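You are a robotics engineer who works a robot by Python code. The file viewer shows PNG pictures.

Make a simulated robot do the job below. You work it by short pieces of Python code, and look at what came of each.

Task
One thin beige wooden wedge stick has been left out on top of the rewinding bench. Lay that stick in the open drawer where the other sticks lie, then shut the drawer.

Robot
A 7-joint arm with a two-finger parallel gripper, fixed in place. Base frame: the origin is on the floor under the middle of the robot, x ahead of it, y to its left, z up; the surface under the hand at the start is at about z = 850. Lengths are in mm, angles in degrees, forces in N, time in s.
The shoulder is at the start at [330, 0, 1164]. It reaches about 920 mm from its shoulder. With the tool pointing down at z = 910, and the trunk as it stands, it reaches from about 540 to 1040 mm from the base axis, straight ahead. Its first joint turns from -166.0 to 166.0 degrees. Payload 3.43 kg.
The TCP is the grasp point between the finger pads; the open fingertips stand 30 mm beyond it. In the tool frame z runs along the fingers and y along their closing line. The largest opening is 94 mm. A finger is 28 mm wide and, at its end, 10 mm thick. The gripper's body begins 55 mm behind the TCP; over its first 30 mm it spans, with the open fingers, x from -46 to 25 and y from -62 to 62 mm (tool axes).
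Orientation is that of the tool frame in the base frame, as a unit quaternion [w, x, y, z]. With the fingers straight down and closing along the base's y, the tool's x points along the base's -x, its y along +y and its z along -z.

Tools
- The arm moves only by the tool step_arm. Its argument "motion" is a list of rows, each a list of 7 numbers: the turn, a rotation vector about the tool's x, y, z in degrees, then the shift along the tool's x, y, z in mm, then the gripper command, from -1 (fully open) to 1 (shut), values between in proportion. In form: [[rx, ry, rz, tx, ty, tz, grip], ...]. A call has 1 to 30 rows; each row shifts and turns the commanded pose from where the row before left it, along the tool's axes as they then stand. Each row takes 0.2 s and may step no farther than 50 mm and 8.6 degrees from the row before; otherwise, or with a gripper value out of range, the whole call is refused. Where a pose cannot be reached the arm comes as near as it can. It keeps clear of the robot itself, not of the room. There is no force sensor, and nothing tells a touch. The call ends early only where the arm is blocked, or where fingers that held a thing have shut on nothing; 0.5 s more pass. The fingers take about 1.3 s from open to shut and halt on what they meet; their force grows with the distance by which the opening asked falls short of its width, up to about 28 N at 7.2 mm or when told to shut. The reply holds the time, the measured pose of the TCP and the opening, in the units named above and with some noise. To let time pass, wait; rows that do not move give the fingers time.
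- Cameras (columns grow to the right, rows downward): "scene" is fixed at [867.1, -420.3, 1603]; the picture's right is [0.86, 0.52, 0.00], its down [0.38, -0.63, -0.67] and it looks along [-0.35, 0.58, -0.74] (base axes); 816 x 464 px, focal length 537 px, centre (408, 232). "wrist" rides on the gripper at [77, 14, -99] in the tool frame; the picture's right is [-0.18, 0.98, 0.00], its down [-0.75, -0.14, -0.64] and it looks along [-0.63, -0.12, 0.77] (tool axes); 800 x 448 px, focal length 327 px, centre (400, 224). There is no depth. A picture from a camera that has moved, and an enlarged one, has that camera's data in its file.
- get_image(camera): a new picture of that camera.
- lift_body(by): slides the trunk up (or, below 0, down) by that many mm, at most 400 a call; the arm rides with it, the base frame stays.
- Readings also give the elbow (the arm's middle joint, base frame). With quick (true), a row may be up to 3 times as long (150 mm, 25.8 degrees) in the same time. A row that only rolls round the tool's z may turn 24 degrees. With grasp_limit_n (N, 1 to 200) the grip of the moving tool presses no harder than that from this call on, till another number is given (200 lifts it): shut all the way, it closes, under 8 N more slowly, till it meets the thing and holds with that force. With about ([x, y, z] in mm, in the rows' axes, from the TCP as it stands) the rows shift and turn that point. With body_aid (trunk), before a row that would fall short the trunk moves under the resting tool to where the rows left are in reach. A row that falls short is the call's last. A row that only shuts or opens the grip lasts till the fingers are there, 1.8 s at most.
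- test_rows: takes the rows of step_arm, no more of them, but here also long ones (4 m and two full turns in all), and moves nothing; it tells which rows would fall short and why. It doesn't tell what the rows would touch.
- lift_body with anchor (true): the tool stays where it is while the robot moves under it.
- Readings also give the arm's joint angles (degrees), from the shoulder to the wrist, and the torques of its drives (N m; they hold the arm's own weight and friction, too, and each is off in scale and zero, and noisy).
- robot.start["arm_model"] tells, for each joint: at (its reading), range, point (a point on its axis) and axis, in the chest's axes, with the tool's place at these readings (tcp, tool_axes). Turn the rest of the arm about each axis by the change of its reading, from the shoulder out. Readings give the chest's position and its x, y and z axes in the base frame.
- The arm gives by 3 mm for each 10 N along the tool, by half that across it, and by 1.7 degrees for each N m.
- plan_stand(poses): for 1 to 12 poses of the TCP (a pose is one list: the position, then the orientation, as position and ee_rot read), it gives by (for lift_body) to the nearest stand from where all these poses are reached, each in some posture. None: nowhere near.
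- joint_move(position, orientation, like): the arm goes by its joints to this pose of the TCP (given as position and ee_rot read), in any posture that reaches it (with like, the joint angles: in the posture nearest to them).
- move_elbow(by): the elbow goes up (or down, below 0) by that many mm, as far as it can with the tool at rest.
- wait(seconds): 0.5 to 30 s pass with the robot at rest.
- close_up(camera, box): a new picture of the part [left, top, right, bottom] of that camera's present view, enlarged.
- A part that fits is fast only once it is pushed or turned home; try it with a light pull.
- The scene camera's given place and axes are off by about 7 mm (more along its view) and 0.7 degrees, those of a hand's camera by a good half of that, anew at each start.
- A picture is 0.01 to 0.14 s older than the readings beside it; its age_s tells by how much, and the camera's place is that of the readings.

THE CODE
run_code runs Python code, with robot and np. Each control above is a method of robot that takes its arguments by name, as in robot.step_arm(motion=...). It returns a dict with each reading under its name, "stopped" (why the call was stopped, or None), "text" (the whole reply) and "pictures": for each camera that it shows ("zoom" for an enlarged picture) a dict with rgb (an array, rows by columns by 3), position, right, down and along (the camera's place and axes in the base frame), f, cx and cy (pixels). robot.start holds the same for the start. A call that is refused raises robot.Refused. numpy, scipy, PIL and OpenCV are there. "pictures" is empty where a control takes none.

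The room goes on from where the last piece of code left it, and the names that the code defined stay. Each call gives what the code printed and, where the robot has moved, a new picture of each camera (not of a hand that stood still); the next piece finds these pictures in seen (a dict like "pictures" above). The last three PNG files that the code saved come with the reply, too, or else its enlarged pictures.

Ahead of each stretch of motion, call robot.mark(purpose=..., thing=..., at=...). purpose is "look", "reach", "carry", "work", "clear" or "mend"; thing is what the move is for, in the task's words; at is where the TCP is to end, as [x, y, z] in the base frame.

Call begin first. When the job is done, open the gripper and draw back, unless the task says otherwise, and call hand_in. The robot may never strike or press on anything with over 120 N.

Request:
begin()

```text
The code runs in /workdir/runs/start0.
t: 0.0
position: [407.0, 512.0, 1040.0]
ee_rot: [0.001, -0.001, 1.0, 0.0]
width: 93.7
joint angles: [-121.6, 79.7, 63.3, 85.1, -76.2, -115.2, 42.0]
joint torques: [-0.6, 15.07, -6.31, 1.89, -1.02, 0.03, 0.32]
elbow: [165.7, 331.2, 1114.5]
trunk travel left (down, up): [-359.0, 251.0]
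chest position: [329.5, 0.3, 1164.3]
chest axes: [[1.0, 0.0, -0.0001], [0.0, 1.0, -0.0002], [0.0001, 0.0002, 1.0]]
at 0 s; pictures: scene, wrist
```

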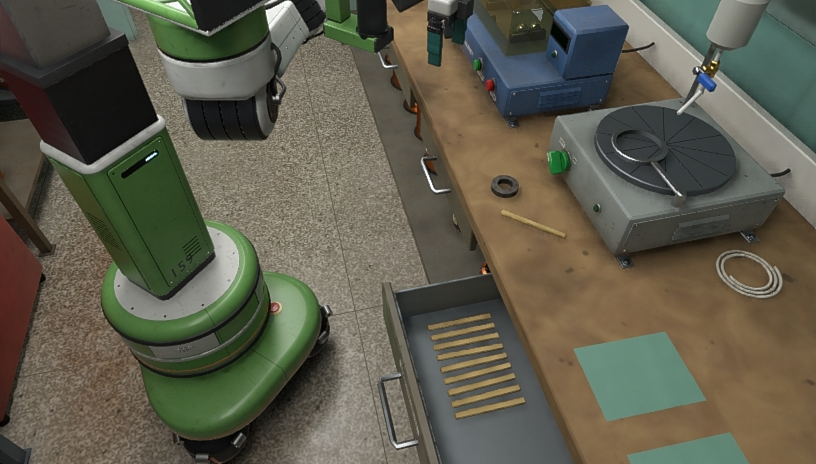

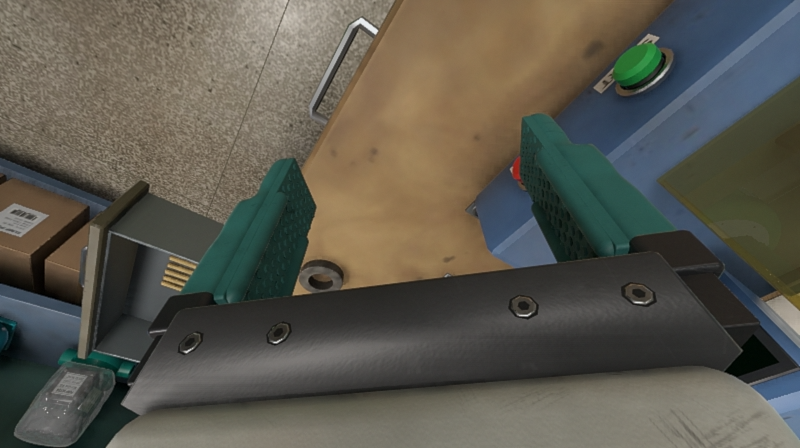

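```python
from PIL import Image
import json
s=robot.start
print(s.keys())
for k,v in s.items():
    if k not in('pictures','text'): print(k,v)
for c,p in s['pictures'].items():
    print(c,{k:v for k,v in p.items() if k!='rgb'})
z1=robot.close_up(camera='scene',box=[470,160,606,260])
z2=robot.close_up(camera='scene',box=[360,260,600,464])
for n,z in(('z1',z1),('z2',z2)):
    p=z['pictures']['zoom']; print(p['rgb'].shape,{k:v for k,v in p.items() if k!='rgb'})
    Image.fromarray(p['rgb']).save(n+'.png')
```

```text
dict_keys(['stopped', 'text', 't', 'position', 'ee_rot', 'width', 'joint angles', 'joint torques', 'elbow', 'trunk travel left (down, up)', 'chest position', 'chest axes', 'pictures', 'arm_model'])
stopped None
t 0.0
position [407.0, 512.0, 1040.0]
ee_rot [0.001, -0.001, 1.0, 0.0]
width 93.7
joint angles [-121.6, 79.7, 63.3, 85.1, -76.2, -115.2, 42.0]
joint torques [-0.6, 15.07, -6.31, 1.89, -1.02, 0.03, 0.32]
elbow [165.7, 331.2, 1114.5]
trunk travel left (down, up) [-359.0, 251.0]
chest position [329.5, 0.3, 1164.3]
chest axes [[1.0, 0.0, -0.0001], [0.0, 1.0, -0.0002], [0.0001, 0.0002, 1.0]]
arm_model {'at': [-121.62, 79.68, 63.34, 85.08, -76.2, -115.16, 42.04], 'range': [[-164.0, 164.0], [-66.0, 124.0], [-147.0, 147.0], [2.0, 147.0], [-164.0, 164.0], [-115.0, 115.0], [-172.0, 172.0]], 'point': [[-0.1, -0.2, 100.2], [-0.1, -0.2, 0.2], [-57.5, 93.0, -19.7], [-164.5, 330.8, -49.6], [-115.3, 424.2, -13.0], [78.3, 512.0, 82.0], [78.3, 512.0, 12.0]], 'axis': [[0.0001, 0.0002, -1.0], [0.8515, 0.5244, 0.0001], [-0.5159, 0.8378, -0.179], [0.466, 0.0991, -0.8792], [0.672, 0.6068, 0.4245], [0.6701, -0.7422, 0.0002], [-0.0004, -0.0006, -1.0]], 'slides': [False, False, False, False, False, False, False], 'tcp': [78.2, 511.9, -123.0], 'tool_axes': [[-1.0, -0.0006, 0.0004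], [-0.0006, 1.0, -0.0006], [-0.0004, -0.0006, -1.0]]}
scene {'position': array([ 867.1, -420.3, 1603. ]), 'right': array([0.8556, 0.5177, 0.    ]), 'down': array([ 0.3831, -0.6331, -0.6727]), 'along': array([-0.3482,  0.5755, -0.7399]), 'f': 537.3, 'cx': 408.0, 'cy': 232.0, 'age_s': 0.127}
wrist {'position': array([ 330.7,  526.4, 1140.7]), 'right': array([1.840e-01, 9.829e-01, 1.000e-04]), 'down': array([ 0.7539, -0.1412,  0.6416]), 'along': array([ 0.6307, -0.118 , -0.767 ]), 'f': 326.9, 'cx': 400.0, 'cy': 224.0, 'age_s': 0.053}
(464, 816, 3) {'position': array([ 867.1, -420.3, 1603. ]), 'right': array([0.8556, 0.5177, 0.    ]), 'down': array([ 0.3831, -0.6331, -0.6727]), 'along': array([-0.3482,  0.5755, -0.7399]), 'f': 2493.3, 'cx': -195.2, 'cy': 334.1, 'age_s': 0.127}
(464, 816, 3) {'position': array([ 867.1, -420.3, 1603. ]), 'right': array([0.8556, 0.5177, 0.    ]), 'down': array([ 0.3831, -0.6331, -0.6727]), 'along': array([-0.3482,  0.5755, -0.7399]), 'f': 1222.2, 'cx': 244.2, 'cy': -63.7, 'age_s': 0.127}
at 0 s; pictures: z1.png, z2.png
```

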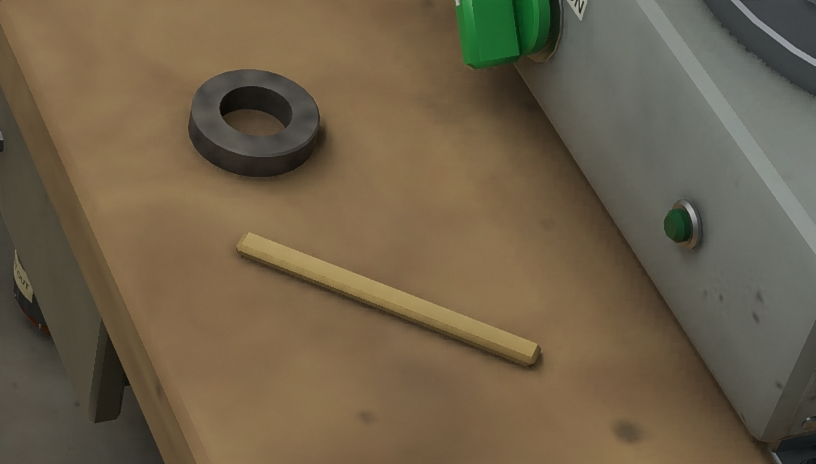

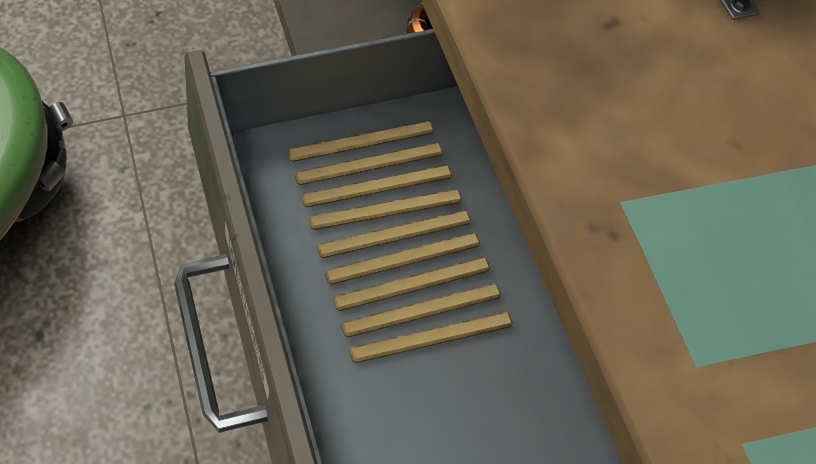

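```python
from scipy.spatial.transform import Rotation as Rot
def ray(p,u,v):
    d=np.array(p['along'])+np.array(p['right'])*(u-p['cx'])/p['f']+np.array(p['down'])*(v-p['cy'])/p['f']
    return np.array(p['position'],float),d/np.linalg.norm(d)
def onz(p,u,v,z):
    o,d=ray(p,u,v); return o+d*(z-o[2])/d[2]
def proj(p,X):
    r=np.array(X,float)-p['position']; z=r@p['along']
    return np.array([p['cx']+p['f']*(r@p['right'])/z,p['cy']+p['f']*(r@p['down'])/z])
def tri(*obs):
    A=np.zeros((3,3));b=np.zeros(3);rs=[]
    for p,u,v in obs:
        o,d=ray(p,u,v);M=np.eye(3)-np.outer(d,d);A+=M;b+=M@o;rs.append((o,M))
    X=np.linalg.solve(A,b)
    return X,[round(float(np.linalg.norm(M@(X-o))),1) for o,M in rs]
def zoom(cam,box,name):
    p=robot.close_up(camera=cam,box=box)['pictures']['zoom']; Image.fromarray(p['rgb']).save(name+'.png'); return p
np.set_printoptions(precision=1,suppress=True)
S0=s['pictures']['scene'];W0=s['pictures']['wrist']
Z1=z1['pictures']['zoom'];Z2=z2['pictures']['zoom']
print(onz(Z1,243,243,855),onz(Z1,536,354,855),onz(Z1,255,111,865))
wa=zoom('wrist',[40,170,280,380],'wa')
wb=zoom('wrist',[270,220,500,320],'wb')
wc=zoom('wrist',[280,0,530,180],'wc')
```

```text
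[645.6 300.8 855. ] [772.5 304.6 855. ] [619.6 367.6 865. ]
at 0 s; pictures: wa.png, wb.png, wc.png
```

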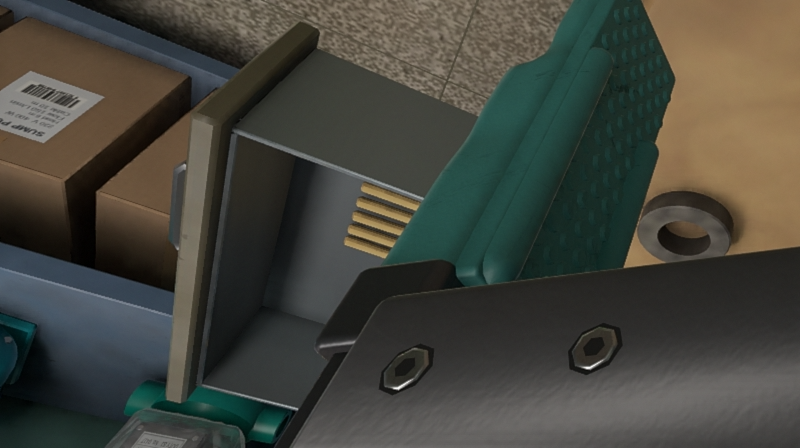

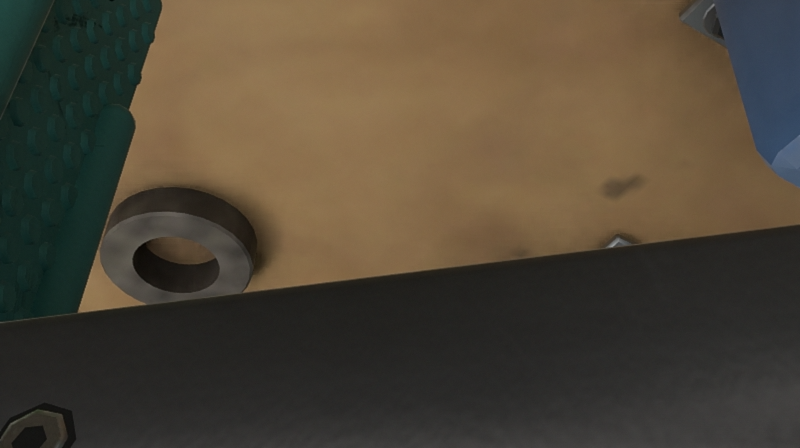

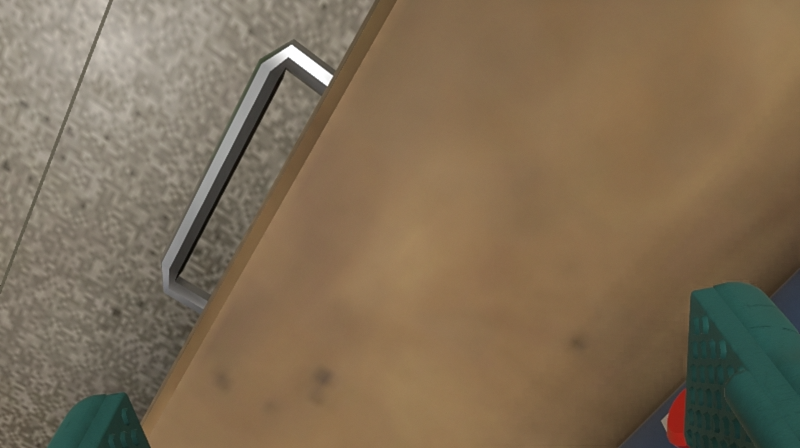

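```python
print('ring',tri((Z1,255,111),(wb,176,264)))
print('drawer side top corner',tri((Z2,212,75),(wa,234,131)))
print('drawer front top corner inner',tri((Z2,203,52),(wa,223,123)))
print('drawer front top corner outer',tri((Z2,187,54),(wa,194,113)))
print('last stick end',tri((Z2,352,353),(wa,346,240)))
for uv in [(390,25),(430,130),(480,250),(520,335),(575,460)]:
    print(uv,onz(S0,*uv,850))
print(onz(Z1,10,20,850),onz(Z1,208,460,850),onz(Z2,440,0,850),onz(Z2,645,460,850))
print(onz(wc,397,0,850),onz(wc,160,420,850))
za=zoom('scene',[370,260,510,340],'za')
zb=zoom('scene',[360,360,540,464],'zb')
zc=zoom('scene',[380,100,580,280],'zc')
```

```text
ring (array([623.5, 366.8, 869.8]), [4.2, 4.2])
drawer side top corner (array([548.3,  67. , 795.3]), [5.6, 5.6])
drawer front top corner inner (array([534.4,  77.2, 804.8]), [6.4, 6.4])
drawer front top corner outer (array([524.1,  67.5, 805.9]), [5.4, 5.4])
last stick end (array([741.6, -43. , 710. ]), [6.6, 6.6])
(390, 25) [ 45.6 836.  850. ]
(430, 130) [392.5 461.5 850. ]
(480, 250) [649.1 195.6 850. ]
(520, 335) [783.5  66.8 850. ]
(575, 460) [926.1 -76.8 850. ]
[492.4 381.8 850. ] [681.7 190.  850. ] [681.4 187.4 850. ] [937.8 -73.2 850. ]
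[358.7 524.  850. ] [480.7 403.8 850. ]
at 0 s; pictures: za.png, zb.png, zc.png
```

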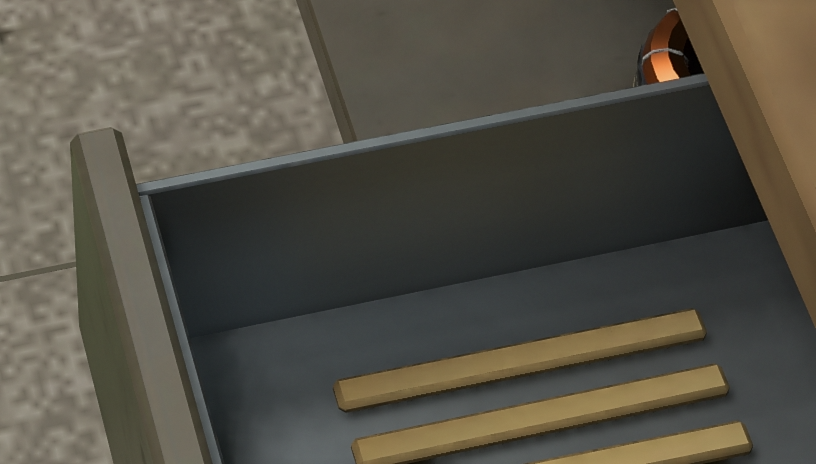

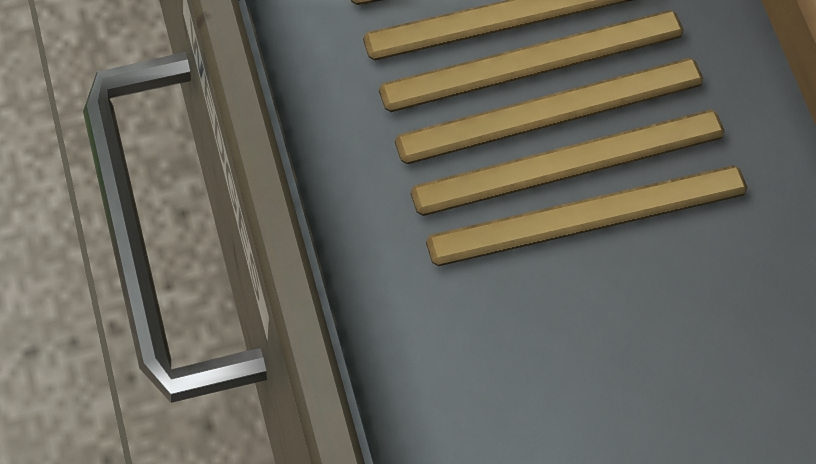

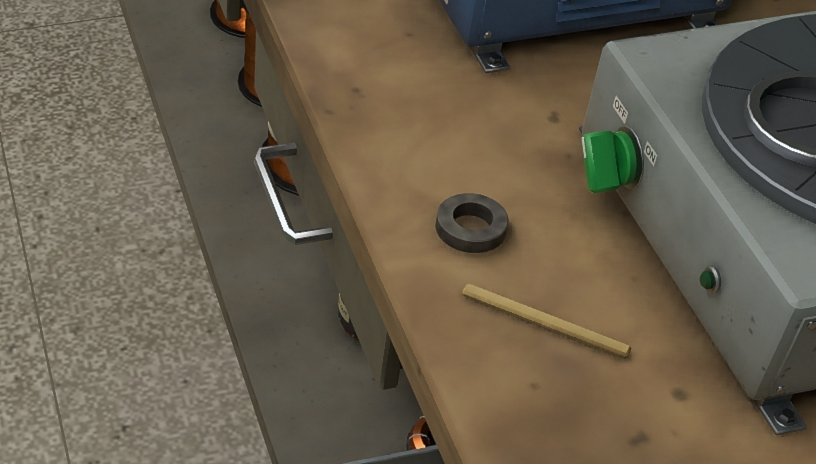

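```python
ang=np.radians(44.5); nv=np.array([np.cos(ang),np.sin(ang),0]); av=np.array([np.sin(ang),-np.cos(ang),0])
def B(X): return np.array([X@av,X@nv,X[2]])
def unB(a,n,z): return a*av+n*nv+np.array([0,0,z])
print('machine base',B(onz(Z1,520,65,860)),B(onz(Z1,755,440,860)))
for z in (900,920,940): print('knob',z,onz(Z1,480,30,z),B(onz(Z1,480,30,z)))
print('stick',B(onz(Z1,243,243,855)),B(onz(Z1,536,354,855)))
for z in (690,700,710):
    print(z,[B(onz(Z2,*uv,z)) for uv in [(290,154),(432,126),(351,354),(511,318),(232,132),(456,86)]])
print('front',[B(onz(Z2,*uv,805)) for uv in [(187,54),(203,52),(290,460),(312,460)]])
print('wrist front',[B(onz(wa,*uv,805)) for uv in [(194,113),(223,123),(166,400),(186,402)]])
def Rq(q): return Rot.from_quat([q[1],q[2],q[3],q[0]])
def qR(R): x=R.as_quat(); return [x[3],x[0],x[1],x[2]]
Rdown=Rq([0,0,1,0])
def Ryaw(d): return Rot.from_euler('z',d,degrees=True)*Rdown
def gcmd(w): return float(np.clip(1-2*w/94,-1,1))
def rows_for(p0,R0,poses):
    rows=[];p=np.array(p0,float);R=R0
    for P,Rn,g in poses:
        rows.append([*(R.inv()*Rn).as_rotvec(degrees=True),*R.inv().apply(np.array(P)-p),g]);p=np.array(P,float);R=Rn
    return [[float(x) for x in r] for r in rows]
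poses=[[709,303,960,*qR(Ryaw(1.7))],[709,303,882,*qR(Ryaw(1.7))],[*unB(590,535,900),*qR(Ryaw(44.5))],[*unB(590,535,730),*qR(Ryaw(44.5))]]
print(robot.plan_stand(poses=[[float(x) for x in p] for p in poses])['text'])
print(robot.test_rows(motion=rows_for(s['position'],Rq(s['ee_rot']),[(p[:3],Rq(p[3:]),0) for p in poses]))['text'])
zh=zoom('scene',[290,0,530,136],'zh')
```

```text
machine base [165.8 827.8 860. ] [389.2 825.3 860. ]
knob 900 [692.7 427.  900. ] [180.9 793.4 900. ]
knob 920 [697.6 402.9 920. ] [201.6 780.  920. ]
knob 940 [702.6 378.8 940. ] [222.3 766.6 940. ]
stick [237.9 671.3 855. ] [324.2 764.5 855. ]
690 [array([357.8, 495. , 690. ]), array([358.9, 624.6, 690. ]), array([542., 495., 690.]), array([543. , 625.8, 690. ]), array([324.2, 451. , 690. ]), array([323.1, 660. , 690. ])]
700 [array([363.8, 493.1, 700. ]), array([364.9, 621.3, 700. ]), array([546. , 493.1, 700. ]), array([547. , 622.5, 700. ]), array([330.6, 449.6, 700. ]), array([329.5, 656.4, 700. ])]
710 [array([369.9, 491.2, 710. ]), array([370.9, 618. , 710. ]), array([550. , 491.3, 710. ]), array([551. , 619.2, 710. ]), array([337. , 448.2, 710. ]), array([335.9, 652.7, 710. ])]
front [array([316.5, 416.2, 805. ]), array([317.5, 429.2, 805. ]), array([645.7, 415.8, 805. ]), array([648.9, 429.4, 805. ])]
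wrist front [array([321.2, 426. , 805. ]), array([320.4, 441.7, 805. ]), array([751.7, 430.6, 805. ]), array([745.3, 446.5, 805. ])]
by: 0.0
every row is in reach
at 0 s; pictures: scene, wrist, zh.png
```

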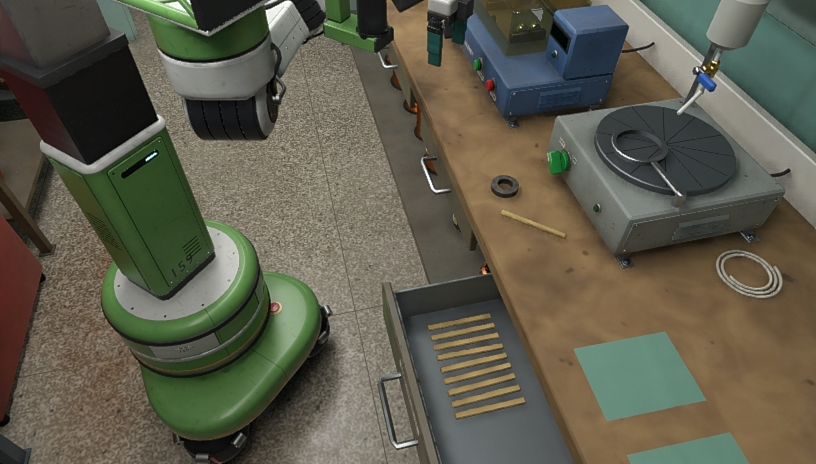

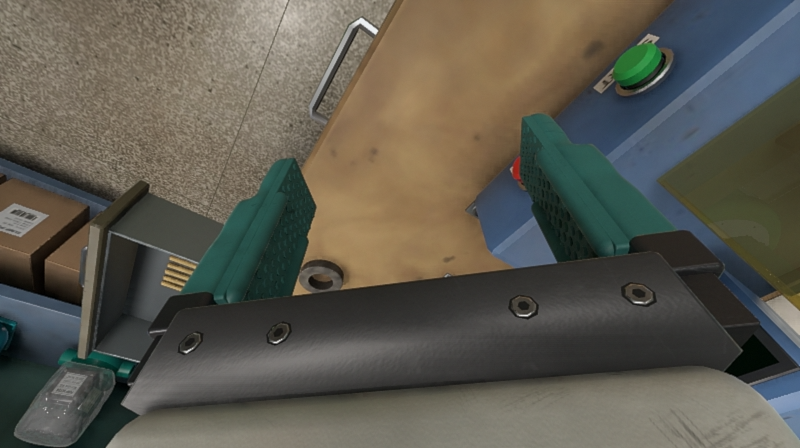

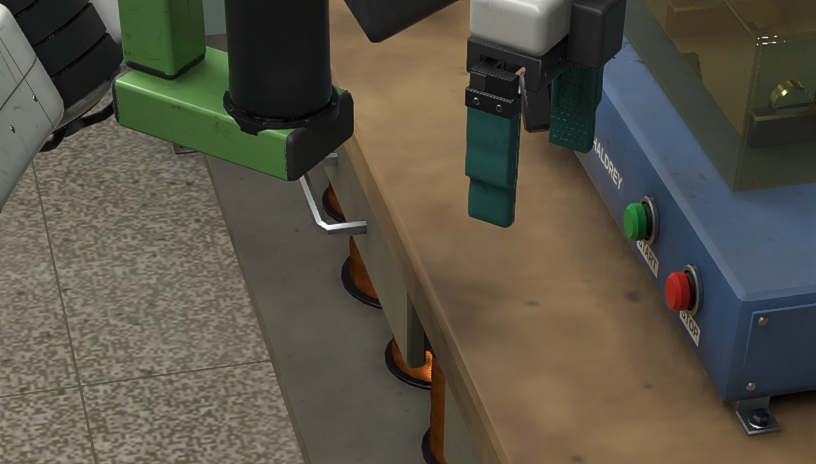

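```python
from scipy.spatial.transform import Slerp
from scipy.interpolate import CubicSpline
cmd={'p':np.array(s['position'],float),'R':Rq(s['ee_rot']),'g':-1.0}
hist=[s]
def bez(pts,t):
    pts=[np.array(p,float) for p in pts]
    while len(pts)>1: pts=[(1-t)*a+t*b for a,b in zip(pts[:-1],pts[1:])]
    return pts[0]
def path(ctrl,R1,g1,n,rspan=(0,1),gspan=(0,1)):
    pts=[cmd['p']]+list(ctrl)
    ts=np.linspace(0,1,400);C=np.array([bez(pts,t) for t in ts]);L=np.r_[0,np.cumsum(np.linalg.norm(np.diff(C,axis=0),axis=1))]
    sl=Slerp([0,1],Rot.concatenate([cmd['R'],R1]));out=[]
    for i in range(1,n+1):
        u=0.5-0.5*np.cos(np.pi*i/n); u=0.75*u+0.25*i/n
        P=np.array([np.interp(u*L[-1],L,C[:,k]) for k in range(3)])
        r=np.clip((u-rspan[0])/(rspan[1]-rspan[0]),0,1);g=np.clip((u-gspan[0])/(gspan[1]-gspan[0]),0,1)
        out.append((P,sl(r),cmd['g']+(g1-cmd['g'])*g))
    return out
def test(poses):
    rows=rows_for(cmd['p'],cmd['R'],poses);a=np.array(rows)
    print('max step',np.linalg.norm(a[:,3:6],axis=1).max(),np.linalg.norm(a[:,:3],axis=1).max())
    t=robot.test_rows(motion=rows)['text'];print(t);return t
def go(poses,**kw):
    r=robot.step_arm(motion=rows_for(cmd['p'],cmd['R'],poses),**kw)
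    cmd.update(p=np.array(poses[-1][0],float),R=poses[-1][1],g=poses[-1][2]);hist.append(r);print(r['text']);return r
T=[697,303,945]
P=path([[560,400,1040],[697,303,1020],T],Ryaw(1.7),gcmd(42),13,gspan=(0.1,0.7))
if 'every row' in test(P):
    robot.mark(purpose='reach',thing='wedge stick',at=T)
    r1=go(P)
```

```text
max step 43.02561932059943 0.17426693128464657
every row is in reach
t: 3.5
position: [698.4, 302.0, 944.4]
ee_rot: [0.0, -0.013, 1.0, 0.0]
width: 41.8
joint angles: [-88.7, 83.3, 85.1, 96.2, -83.8, -95.5, -8.4]
joint torques: [-1.05, 13.21, -6.99, 1.32, -0.98, -0.03, 0.31]
elbow: [376.9, 366.6, 1121.4]
joints allow a turn about the tool's z of: [30.0, -160.0]
trunk travel left (down, up): [-359.0, 251.0]
chest position: [329.6, -0.4, 1162.2]
chest axes: [[1.0, -0.0001, -0.0001], [0.0001, 1.0, -0.0001], [0.0001, 0.0001, 1.0]]
at 3 s; pictures: scene, wrist
```

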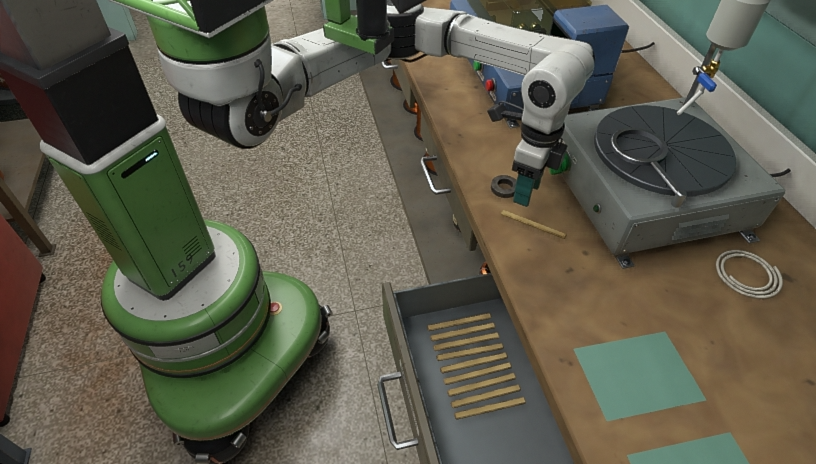

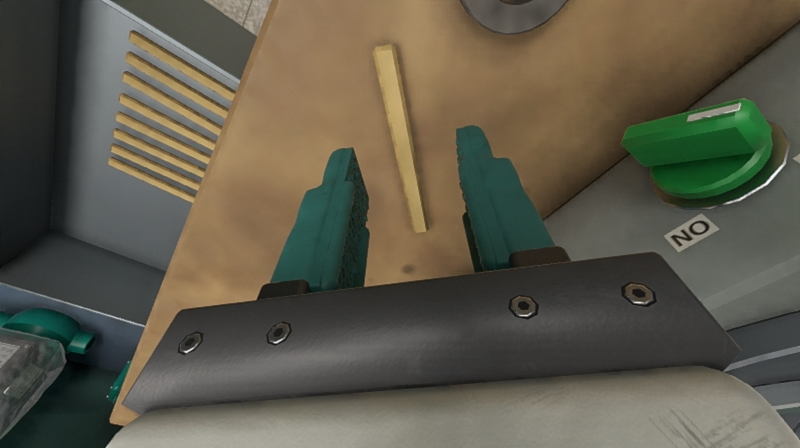

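```python
W1=seen['wrist'];S1=seen['scene']
print({k:v for k,v in W1.items() if k!='rgb'})
w1a=zoom('wrist',[220,30,600,243],'w1a')
w1b=zoom('wrist',[0,0,400,224],'w1b')
s1a=zoom('scene',[420,90,680,250],'s1a')
```

```text
{'position': array([ 621.1,  313.9, 1043.8]), 'right': array([0.2, 1. , 0. ]), 'down': array([ 0.8, -0.1,  0.6]), 'along': array([ 0.6, -0.1, -0.8]), 'f': 326.9, 'cx': 400.0, 'cy': 224.0, 'age_s': 0.053}
at 3 s; pictures: w1a.png, w1b.png, s1a.png
```

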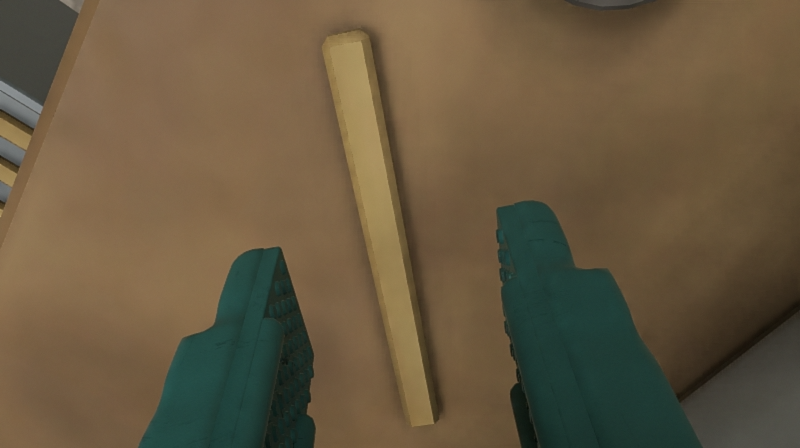

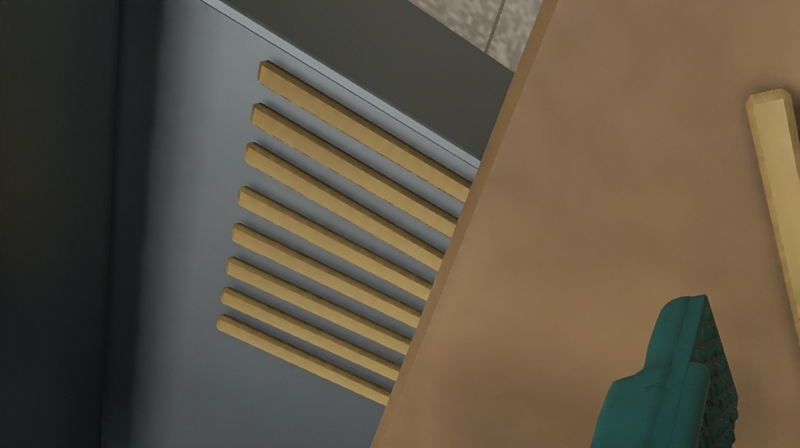

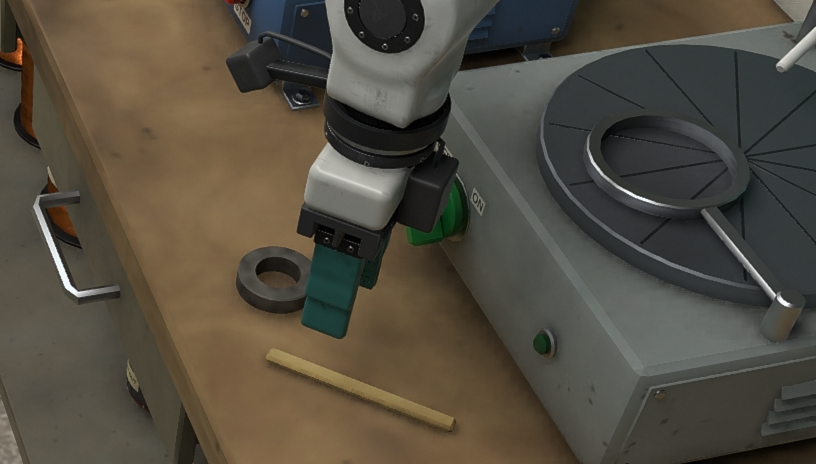

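```python
print('end1',tri((Z1,247,241),(w1a,346,44)))
print('end2',tri((Z1,535,351),(w1a,424,425)))
print(onz(w1a,346,44,856),onz(w1a,424,425,856),onz(w1a,322,47,853),onz(w1a,370,38,853))
print('last stick end',tri((w1b,221,321),(wa,346,240)),tri((w1b,221,321),(Z2,352,353)))
def tool(r,v): return np.array(r['position'])+Rq(r['ee_rot']).apply(v)
for v in ([14,-31,30],[-14,-31,30],[14,-21,30],[-14,-21,30],[14,21,30],[-14,21,30],[77,14,-99]):
    print(v,proj(s1a,tool(r1,v)),proj(w1a,tool(r1,v)))
s1b=zoom('scene',[480,170,580,245],'s1b')
w1c=zoom('wrist',[310,110,510,222],'w1c')
w1d=zoom('wrist',[360,0,580,123],'w1d')
```

```text
end1 (array([653.2, 298.1, 862.9]), [5.1, 5.1])
end2 (array([775.1, 302. , 864. ]), [4.3, 4.3])
[659.3 299.7 856. ] [786.8 304.1 856. ] [659.6 293.3 853. ] [659.5 305.6 853. ]
last stick end (array([752.7, -47.2, 705. ]), [0.2, 0.2]) (array([743.4, -44.4, 710.4]), [7.7, 7.7])
[14, -31, 30] [320.7 341.3] [223.3 268.8]
[-14, -31, 30] [363.3 357.3] [262.1 373.6]
[14, -21, 30] [326.6 331.5] [269.3 260.9]
[-14, -21, 30] [369.  347.2] [303.3 367.4]
[14, 21, 30] [350.9 291.4] [470.9 226.2]
[-14, 21, 30] [392.5 306.4] [483.1 339.9]
[77, 14, -99] [282.8 103.1] [ 595.9 -338.1]
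at 3 s; pictures: s1b.png, w1c.png, w1d.png
```

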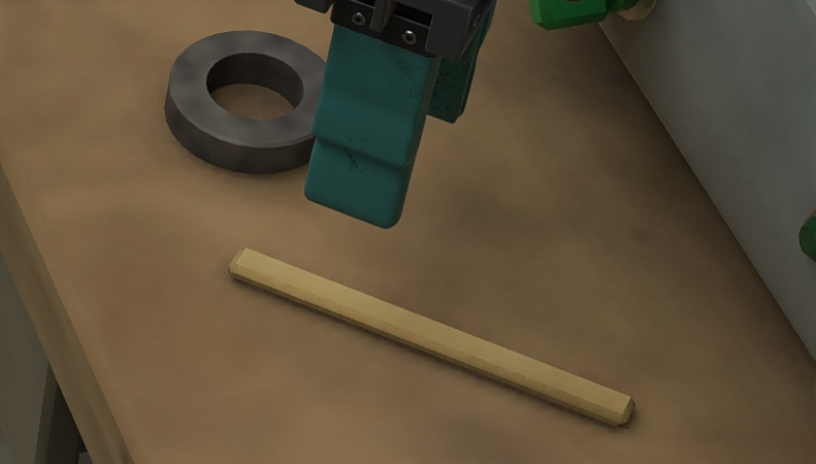

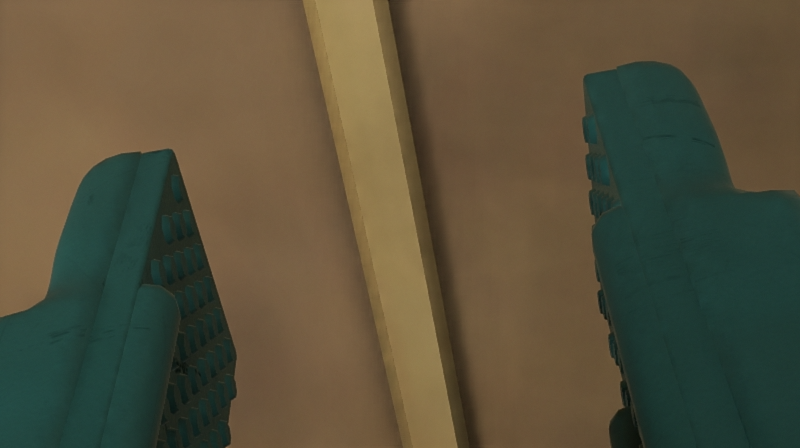

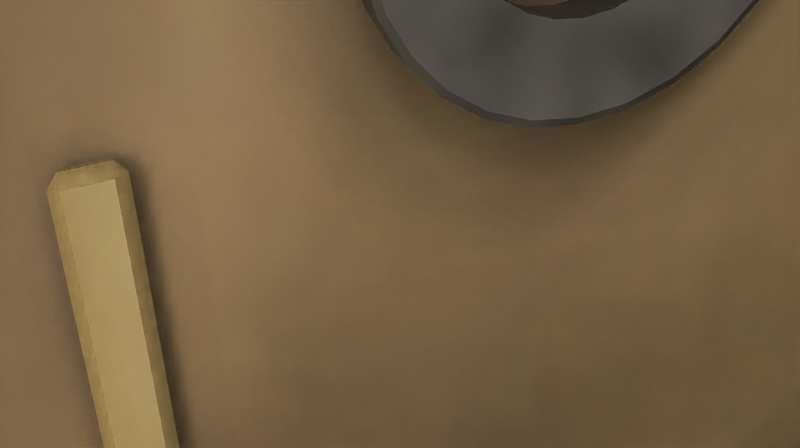

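```python
from scipy.optimize import least_squares
def corr(p,x,kind):
    M=np.array([p['right'],p['down'],p['along']],float).T
    e=x[:6] if kind=='s' else x[6:12]
    M2=M@Rot.from_rotvec(e[3:],degrees=True).as_matrix()
    q=dict(p);q.update(position=np.array(p['position'])+M@e[:3],right=M2[:,0],down=M2[:,1],along=M2[:,2]);return q
def kind(p): return 's' if p['position'][2]>1590 else 'w'
F={
'ring':[(Z1,255,111,.5),(wb,176,264,.7)],
'e1':[(s1b,241,256,.5),(w1d,88,185,.7)],
'e2':[(s1b,627,405,.5),(w1a,425,425,.7)],
'spA':[(zc,553,117,.7),(wb,622,186,1)],
'spB':[(zc,357,91,.7),(wc,323,377,1)],
'spC':[(zc,329,112,1),(wc,222,380,1)],
'spD':[(Z1,627,431,.7),(W1,408,269,1)],
'foot':[(zc,487,71,.8),(wb,680,17,1)],
'dcorner':[(za,138,186,.7),(wa,234,131,1)],
'd9':[(Z2,352,352,1),(w1b,221,320,1),(wa,346,240,1)],
'd8':[(Z2,344,326,1),(w1b,226,294,1),(wa,349,228,1)],
'd5':[(Z2,319,248,1),(w1b,242,193,1),(wa,361,187,1)],
'd2':[(Z2,298,175,1),(w1b,262,68,1)],
}
# finger corners: (picture,u,v,reading,sx,sy,outer)
G=[(w1c,174,149,r1,1,-1,0),(w1c,584,76,r1,1,1,0),(w1c,237,356,r1,-1,-1,0),(wc,125,393,s,1,-1,0),(wc,691,292,s,1,1,0),
   (s1b,304,198,r1,1,-1,1),(s1b,391,231,r1,-1,-1,1),(s1b,455,124,r1,-1,1,0)]
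plane=['spA','spB','spC','spD']
def solve():
    names=list(F)
    x0=np.r_[np.zeros(12),13.5,0.7,850,np.concatenate([tri(*[o[:3] for o in F[n]])[0] for n in names])]
    def res(x):
        r=list(x[:12]/np.array([4,4,8,.45,.45,.45,2.5,2.5,4,.3,.3,.3]))+[(x[12]-13.5)/.7,(x[13]-.7)/.7,(x[14]-850)/5]
        pts=dict(zip(names,x[15:].reshape(-1,3)))
        for n in names:
            for p,u,v,sg in F[n]:
                f0=537.3 if kind(p)=='s' else 326.9
                r+=list((proj(corr(p,x,kind(p)),pts[n])-[u,v])*f0/p['f']/sg)
        for p,u,v,rd,sx,sy,o in G:
            f0=537.3 if kind(p)=='s' else 326.9
            loc=np.array([sx*x[12],sy*(rd['width']/2+x[13]+8*o),30])
            if kind(p)=='w':
                M=np.array([p['right'],p['down'],p['along']]).T@Mc.T
                X=p['position']+M@(loc-pc)
            else: X=tool(rd,loc)
            r+=list((proj(corr(p,x,kind(p)),X)-[u,v])*f0/p['f']/.7)
        r+=[(pts[n][2]-x[14])/.3 for n in plane]+[(pts['e1'][2]-pts['e2'][2])/.7]
        return np.array(r)
    o=least_squares(res,x0,loss='soft_l1');sd=np.sqrt(np.diag(np.linalg.inv(o.jac.T@o.jac)))
    print('cost',o.cost,np.round(o.x[:15],2).tolist(),'sd z',sd[14])
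    pts=dict(zip(names,o.x[15:].reshape(-1,3)))
    for i,n in enumerate(names): print(n,pts[n],B(pts[n]),sd[15+3*i:18+3*i])
    print('max res',np.abs(o.fun).max(),np.abs(o.fun).argmax())
    return o.x,pts
for rd,p in((s,W0),(r1,W1),(r1,w1c),(s,wc)):
    R=Rq(rd['ee_rot']);print(R.inv().apply(p['position']-np.array(rd['position'])),np.round(R.inv().apply([p['right'],p['down'],p['along']]),3).tolist())
Mc=Rq(r1['ee_rot']).inv().apply([W1['right'],W1['down'],W1['along']]).T;pc=np.array([77,14,-99.4])
xc,pts=solve()
```

```text
[  76.1   14.6 -100.9] [[-0.186, 0.983, 0.0], [-0.755, -0.143, -0.64], [-0.629, -0.119, 0.768]]
[ 77.   13.9 -99.4] [[-0.183, 0.983, -0.0], [-0.754, -0.141, -0.641], [-0.631, -0.117, 0.767]]
[ 77.   13.9 -99.4] [[-0.183, 0.983, -0.0], [-0.754, -0.141, -0.641], [-0.631, -0.117, 0.767]]
[  76.1   14.6 -100.9] [[-0.186, 0.983, 0.0], [-0.755, -0.143, -0.64], [-0.629, -0.119, 0.768]]
cost 7.7951619985726746 [4.43, 2.95, -10.93, -0.56, 0.37, -0.54, -3.81, 2.3, 5.59, 0.04, 0.0, 0.11, 13.63, 0.76, 849.72] sd z 1.3299141188899202
ring [636.3 361.6 863.2] [188.1 707.3 863.2] [1.1 1.1 1.3]
e1 [663.2 295.4 856. ] [254.2 680.1 856. ] [0.6 0.4 1.3]
e2 [788.9 300.  856. ] [339. 773. 856.] [1.1 0.6 1.2]
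spA [639.4 527.2 849.7] [ 72.1 825.5 849.7] [1.7 1.3 1.3]
spB [477.7 469.6 849.7] [ -0.2 669.9 849.7] [1.3 1.1 1.4]
spC [471.3 430.7 849.7] [ 23.1 638.  849.7] [1.3 1.2 1.4]
spD [834.5 283.3 849.8] [382.9 793.7 849.8] [1.4 1.  1.3]
foot [564.8 552.4 851.8] [  1.8 790.  851.8] [1.8 1.3 2.3]
dcorner [558.4  61.4 788.6] [347.6 441.3 788.6] [1.6 2.1 2.2]
d9 [755.5 -50.2 702.6] [565.3 503.7 702.6] [1.4 2.6 2.7]
d8 [740.9 -35.3 703. ] [544.5 503.7 703. ] [1.4 2.6 2.7]
d5 [692.4  12.2 703.2] [476.6 502.4 703.2] [1.3 2.3 2.6]
d2 [644.   61.2 704.3] [407.7 502.2 704.3] [1.2 2.1 2.8]
max res 1.5241423456755072 6
at 3 s; pictures: none, as the robot has not moved
```

```python
C=lambda p:corr(p,xc,kind(p))
print('edge',[B(onz(C(p),u,v,850)) for p,u,v in[(Z1,10,20),(Z1,208,460),(Z2,440,0),(Z2,645,460),(w1b,557,0),(w1b,378,445)]])
print('edge outer',[B(onz(C(p),u,v,846)) for p,u,v in[(w1b,543,0),(w1b,370,445),(wc,376,0)]])
print('sticks',[B(onz(C(Z2),*uv,703)) for uv in [(290,153),(432,125),(351,352),(511,317)]])
print('floor',[B(onz(C(za),*uv,697)) for uv in [(192,338),(765,221)]])
print('front',[B(onz(C(Z2),*uv,799)) for uv in [(187,54),(203,52),(290,460),(312,460)]])
print('front',B(tri((C(za),114,128),(C(wa),223,123))[0]),B(tri((C(za),78,133),(C(wa),197,115))[0]))
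print('wrist front',[B(onz(C(wa),*uv,799)) for uv in [(194,113),(223,123),(166,400),(186,402)]])
print('far wall',B(onz(C(wa),200,386,789)),B(onz(C(W1),50,233,697)),B(onz(C(W1),165,272,697)))
for v in ([77,14,-99],[100,14,-99],[100,14,-130],[-46,0,-85],[-46,0,-120],[-46,-20,-85]):
    print(v,proj(C(s1a),tool(r1,v)))
```

```text
edge [array([ 93. , 624.7, 850. ]), array([359.6, 627.3, 850. ]), array([361.2, 625.2, 850. ]), array([726.5, 628.2, 850. ]), array([267.3, 626.8, 850. ]), array([439.6, 628.2, 850. ])]
edge outer [array([270.4, 623.3, 846. ]), array([446., 625., 846.]), array([-112.5,  618.2,  846. ])]
sticks [array([384.8, 501.4, 703. ]), array([384.9, 629.8, 703. ]), array([565.1, 502.6, 703. ]), array([566.1, 632.2, 703. ])]
floor [array([350.1, 458.6, 697. ]), array([347.5, 667.3, 697. ])]
front [array([332. , 424.3, 799. ]), array([332.9, 437.5, 799. ]), array([662.3, 425.3, 799. ]), array([665.5, 439.1, 799. ])]
front [330.7 438.2 798.1] [330.7 425.6 799.4]
wrist front [array([330.5, 424.2, 799. ]), array([329.6, 440. , 799. ]), array([762.6, 428.5, 799. ]), array([756.2, 444.5, 799. ])]
far wall [739.2 448.8 789. ] [751.9 448.6 697. ] [744.3 596.1 697. ]
[77, 14, -99] [265.2  88.9]
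[100, 14, -99] [229.9  77. ]
[100, 14, -130] [236.4  33.5]
[-46, 0, -85] [449.8 188.2]
[-46, 0, -120] [464.1 139.7]
[-46, -20, -85] [438.2 207.9]
at 3 s; pictures: none, as the robot has not moved
```

```python
cmd['p']=np.array(r1['position'],float);cmd['R']=Rq(r1['ee_rot'])
T=[716,297.3,881.3]
P=path([[716,297.3,925],T],Ryaw(2.1),cmd['g'],6)
robot.mark(purpose='reach',thing='wedge stick',at=T)
r2=go(P)
s2=zoom('scene',[480,180,590,255],'s2')
w2=zoom('wrist',[250,0,600,260],'w2')
```

```text
t: 5.0
position: [714.6, 298.0, 880.8]
ee_rot: [0.0, -0.017, 1.0, 0.0]
width: 41.8
joint angles: [-86.3, 77.8, 88.8, 92.4, -77.9, -91.6, -7.9]
joint torques: [-0.38, 13.81, -6.77, 1.67, -1.03, 0.12, 0.33]
elbow: [391.6, 362.5, 1086.8]
joints allow a turn about the tool's z of: [120.0, -170.0]
trunk travel left (down, up): [-359.0, 251.0]
chest position: [329.7, -0.3, 1162.3]
chest axes: [[1.0, 0.0, -0.0002], [0.0, 1.0, -0.0002], [0.0002, 0.0002, 1.0]]
at 5 s; pictures: scene, wrist, s2.png, w2.png
```

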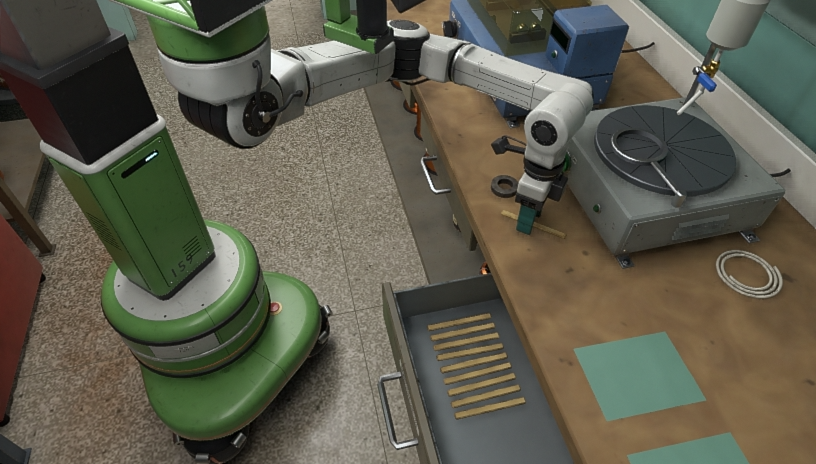

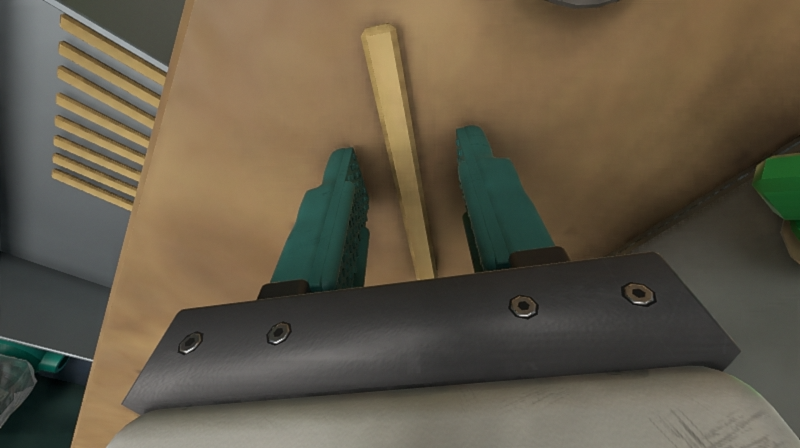

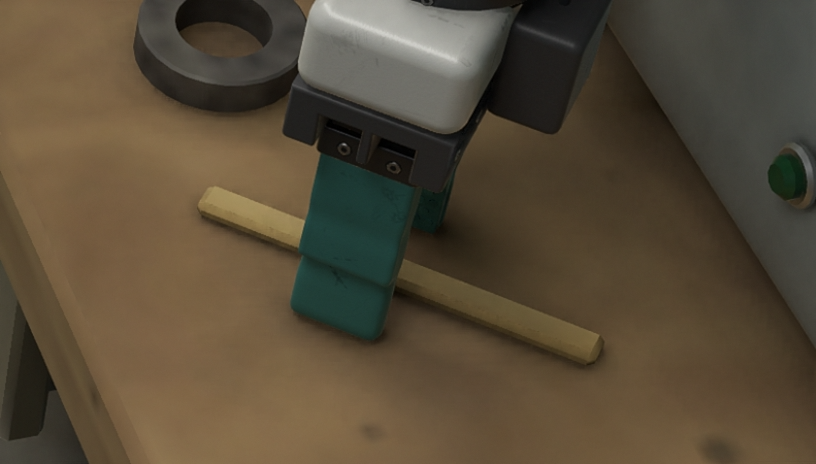

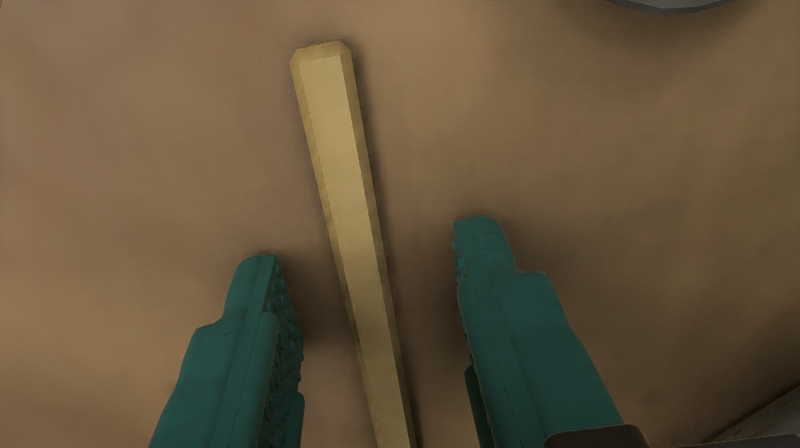

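```python
W2=seen['wrist']
F['e1'].append((w2,320,58,.7))
F['d9'].append((W2,54,173,1))
G+= [(s2,291,309,r2,1,-1,1),(s2,379,343,r2,-1,-1,1),(s2,440,233,r2,-1,1,0)]
xc,pts=solve()
print([onz(C(w2),u,v,853) for u,v in[(290,64),(352,54),(378,446),(416,446)]])
```

```text
cost 13.356773181488386 [5.96, 2.21, -11.2, -0.58, 0.23, -0.42, -3.17, 2.58, 5.6, 0.16, -0.23, -0.02, 13.66, 0.78, 849.78] sd z 1.1581476181061858
ring [635.5 360.9 863.3] [188.  706.2 863.3] [1.1 1.1 1.3]
e1 [662.7 294.9 856.2] [254.2 679.3 856.2] [0.5 0.3 1.1]
e2 [788.2 299.7 856.2] [338.7 772.3 856.2] [0.9 0.6 1. ]
spA [638.3 526.3 849.8] [ 72.  824.2 849.8] [1.6 1.3 1.2]
spB [477.  469.  849.8] [ -0.2 668.9 849.8] [1.3 1.1 1.2]
spC [470.7 430.  849.8] [ 23.2 637.1 849.8] [1.2 1.2 1.2]
spD [833.7 282.9 849.8] [382.6 792.9 849.8] [1.2 0.9 1.2]
foot [563.9 551.6 851.7] [  1.8 788.9 851.7] [1.8 1.3 2.2]
dcorner [557.6  60.4 790. ] [347.7 440.  790. ] [1.6 2.  2.1]
d9 [754.2 -51.5 704.7] [565.3 501.8 704.7] [1.2 2.4 2.2]
d8 [739.9 -36.4 704.2] [544.5 502.2 704.2] [1.4 2.4 2.5]
d5 [691.5  11.2 704.3] [476.7 501.1 704.3] [1.2 2.2 2.4]
d2 [643.1  60.2 705.3] [407.8 500.9 705.3] [1.2 2.  2.5]
max res 2.0348258794363896 97
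[array([663.2, 288.4, 853. ]), array([663.4, 300.8, 853. ]), array([772.2, 291.6, 853. ]), array([774.1, 303.6, 853. ])]
at 5 s; pictures: none, as the robot has not moved
```

```python
robot.mark(purpose='reach',thing='wedge stick',at=[715,298,881])
r3=go([(cmd['p'],cmd['R'],1.0)],grasp_limit_n=15)
w3=zoom('wrist',[250,0,600,260],'w3')
```

```text
t: 7.3
position: [714.7, 298.4, 880.4]
ee_rot: [0.0, -0.017, 1.0, 0.0]
width: 11.3
joint angles: [-86.3, 77.8, 88.7, 92.4, -77.9, -91.8, -7.8]
joint torques: [-0.33, 13.25, -6.83, 1.23, -1.05, 0.06, 0.36]
elbow: [391.6, 362.5, 1086.8]
joints allow a turn about the tool's z of: [120.0, -170.0]
trunk travel left (down, up): [-359.0, 251.0]
chest position: [329.7, -0.3, 1162.3]
chest axes: [[1.0, 0.0, -0.0001], [0.0, 1.0, -0.0001], [0.0001, 0.0001, 1.0]]
at 7 s; pictures: scene, wrist, w3.png
```

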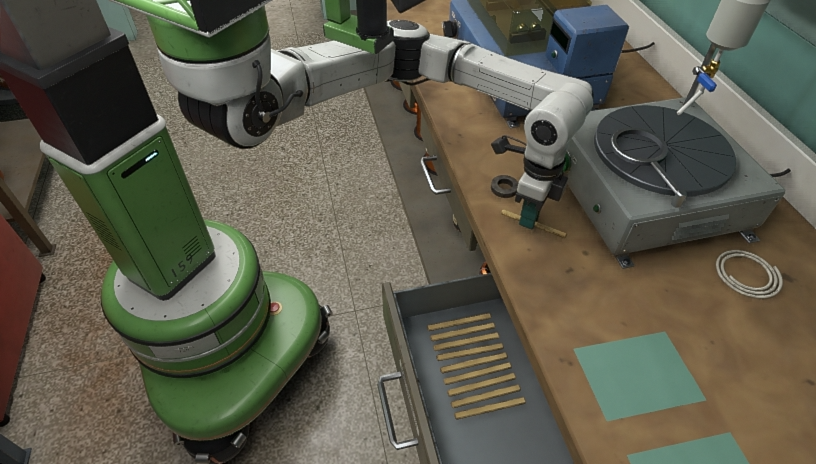

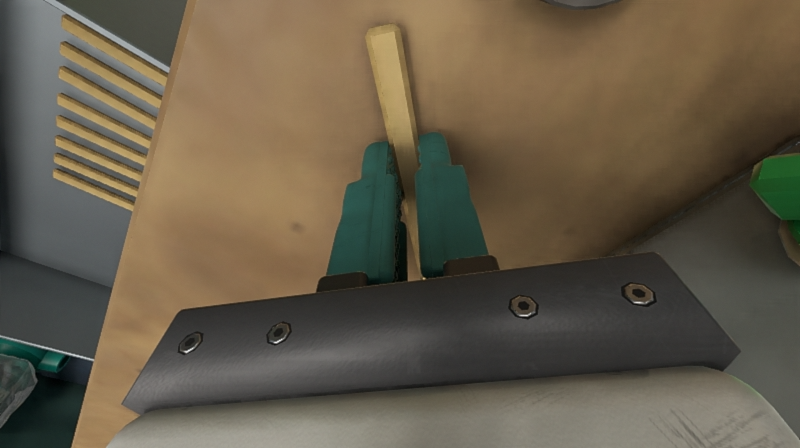

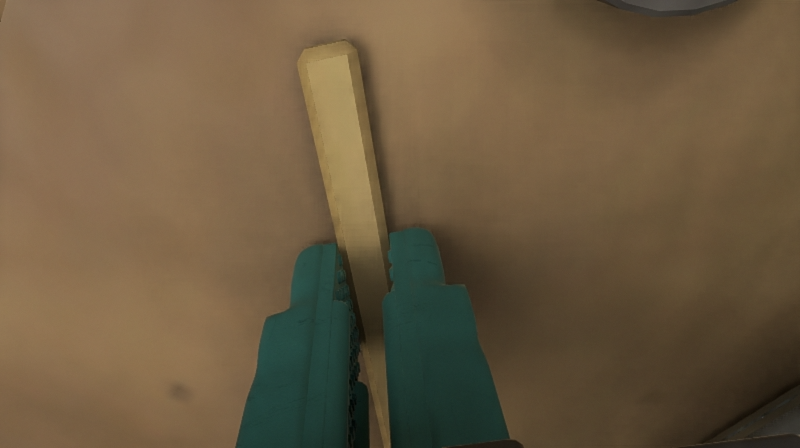

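```python
b0=B(cmd['p'])
T=unB(600,534,805)
P=path([unB(b0[0],b0[1],985),unB(400,530,960),unB(600,520,950),unB(600,534,890)],Ryaw(44.6),1.0,20,rspan=(0.1,0.7))
P=path([unB(b0[0],b0[1],985),unB(400,530,960),unB(600,520,950),unB(600,534,890),T],Ryaw(44.6),1.0,20,rspan=(0.1,0.7))
def clr(P):
    m=1e9
    for p,R,g in P[3:]:
        for x in np.linspace(-77,55,12):
            b=B(p+R.apply([x,0,31]))
            m=min(m,max(622-b[1],b[2]-850),max(b[1]-448,b[2]-800))
    return m
print(clr(P));print(np.array([B(p[0]) for p in P]))
if 'every row' in test(P) and clr(P)>9:
    robot.mark(purpose='carry',thing='wedge stick',at=T.tolist())
    r4=go(P)
    w4=zoom('wrist',[300,0,700,300],'w4')
    s4=zoom('scene',[370,260,600,464],'s4')
```

```text
11.00011727767685
[[290.1 718.5 889.7]
 [292.  715.6 902.1]
 [297.3 707.9 916.4]
 [307.4 694.7 929.6]
 [322.2 677.5 939.9]
 [341.2 658.  946.9]
 [363.8 637.5 951.1]
 [389.5 617.  952.7]
 [417.6 597.3 951.8]
 [447.4 579.4 948.6]
 [478.1 563.6 942.8]
 [508.7 550.7 934.3]
 [537.8 541.  922.5]
 [563.4 534.9 906.6]
 [582.8 532.4 886.5]
 [593.9 532.3 864.2]
 [598.4 533.1 843.5]
 [599.7 533.7 826.3]
 [600.  533.9 813.4]
 [600.  534.  805. ]]
max step 34.99410217640842 5.040707144297804
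every row is in reach
t: 11.9
position: [801.5, -53.1, 803.2]
ee_rot: [-0.001, -0.38, 0.925, -0.002]
width: 11.3
joint angles: [-43.9, 69.2, 92.0, 91.9, -69.2, -88.7, -93.3]
joint torques: [-0.64, 13.78, -7.03, 2.7, -1.08, 0.05, 0.27]
elbow: [603.4, 213.5, 1032.5]
joints allow a turn about the tool's z of: [270.0, -90.0]
trunk travel left (down, up): [-359.0, 251.0]
chest position: [329.4, -0.7, 1165.0]
chest axes: [[1.0, 0.0, -0.0002], [0.0, 1.0, 0.0], [0.0002, 0.0, 1.0]]
at 12 s; pictures: scene, wrist, w4.png, s4.png
```

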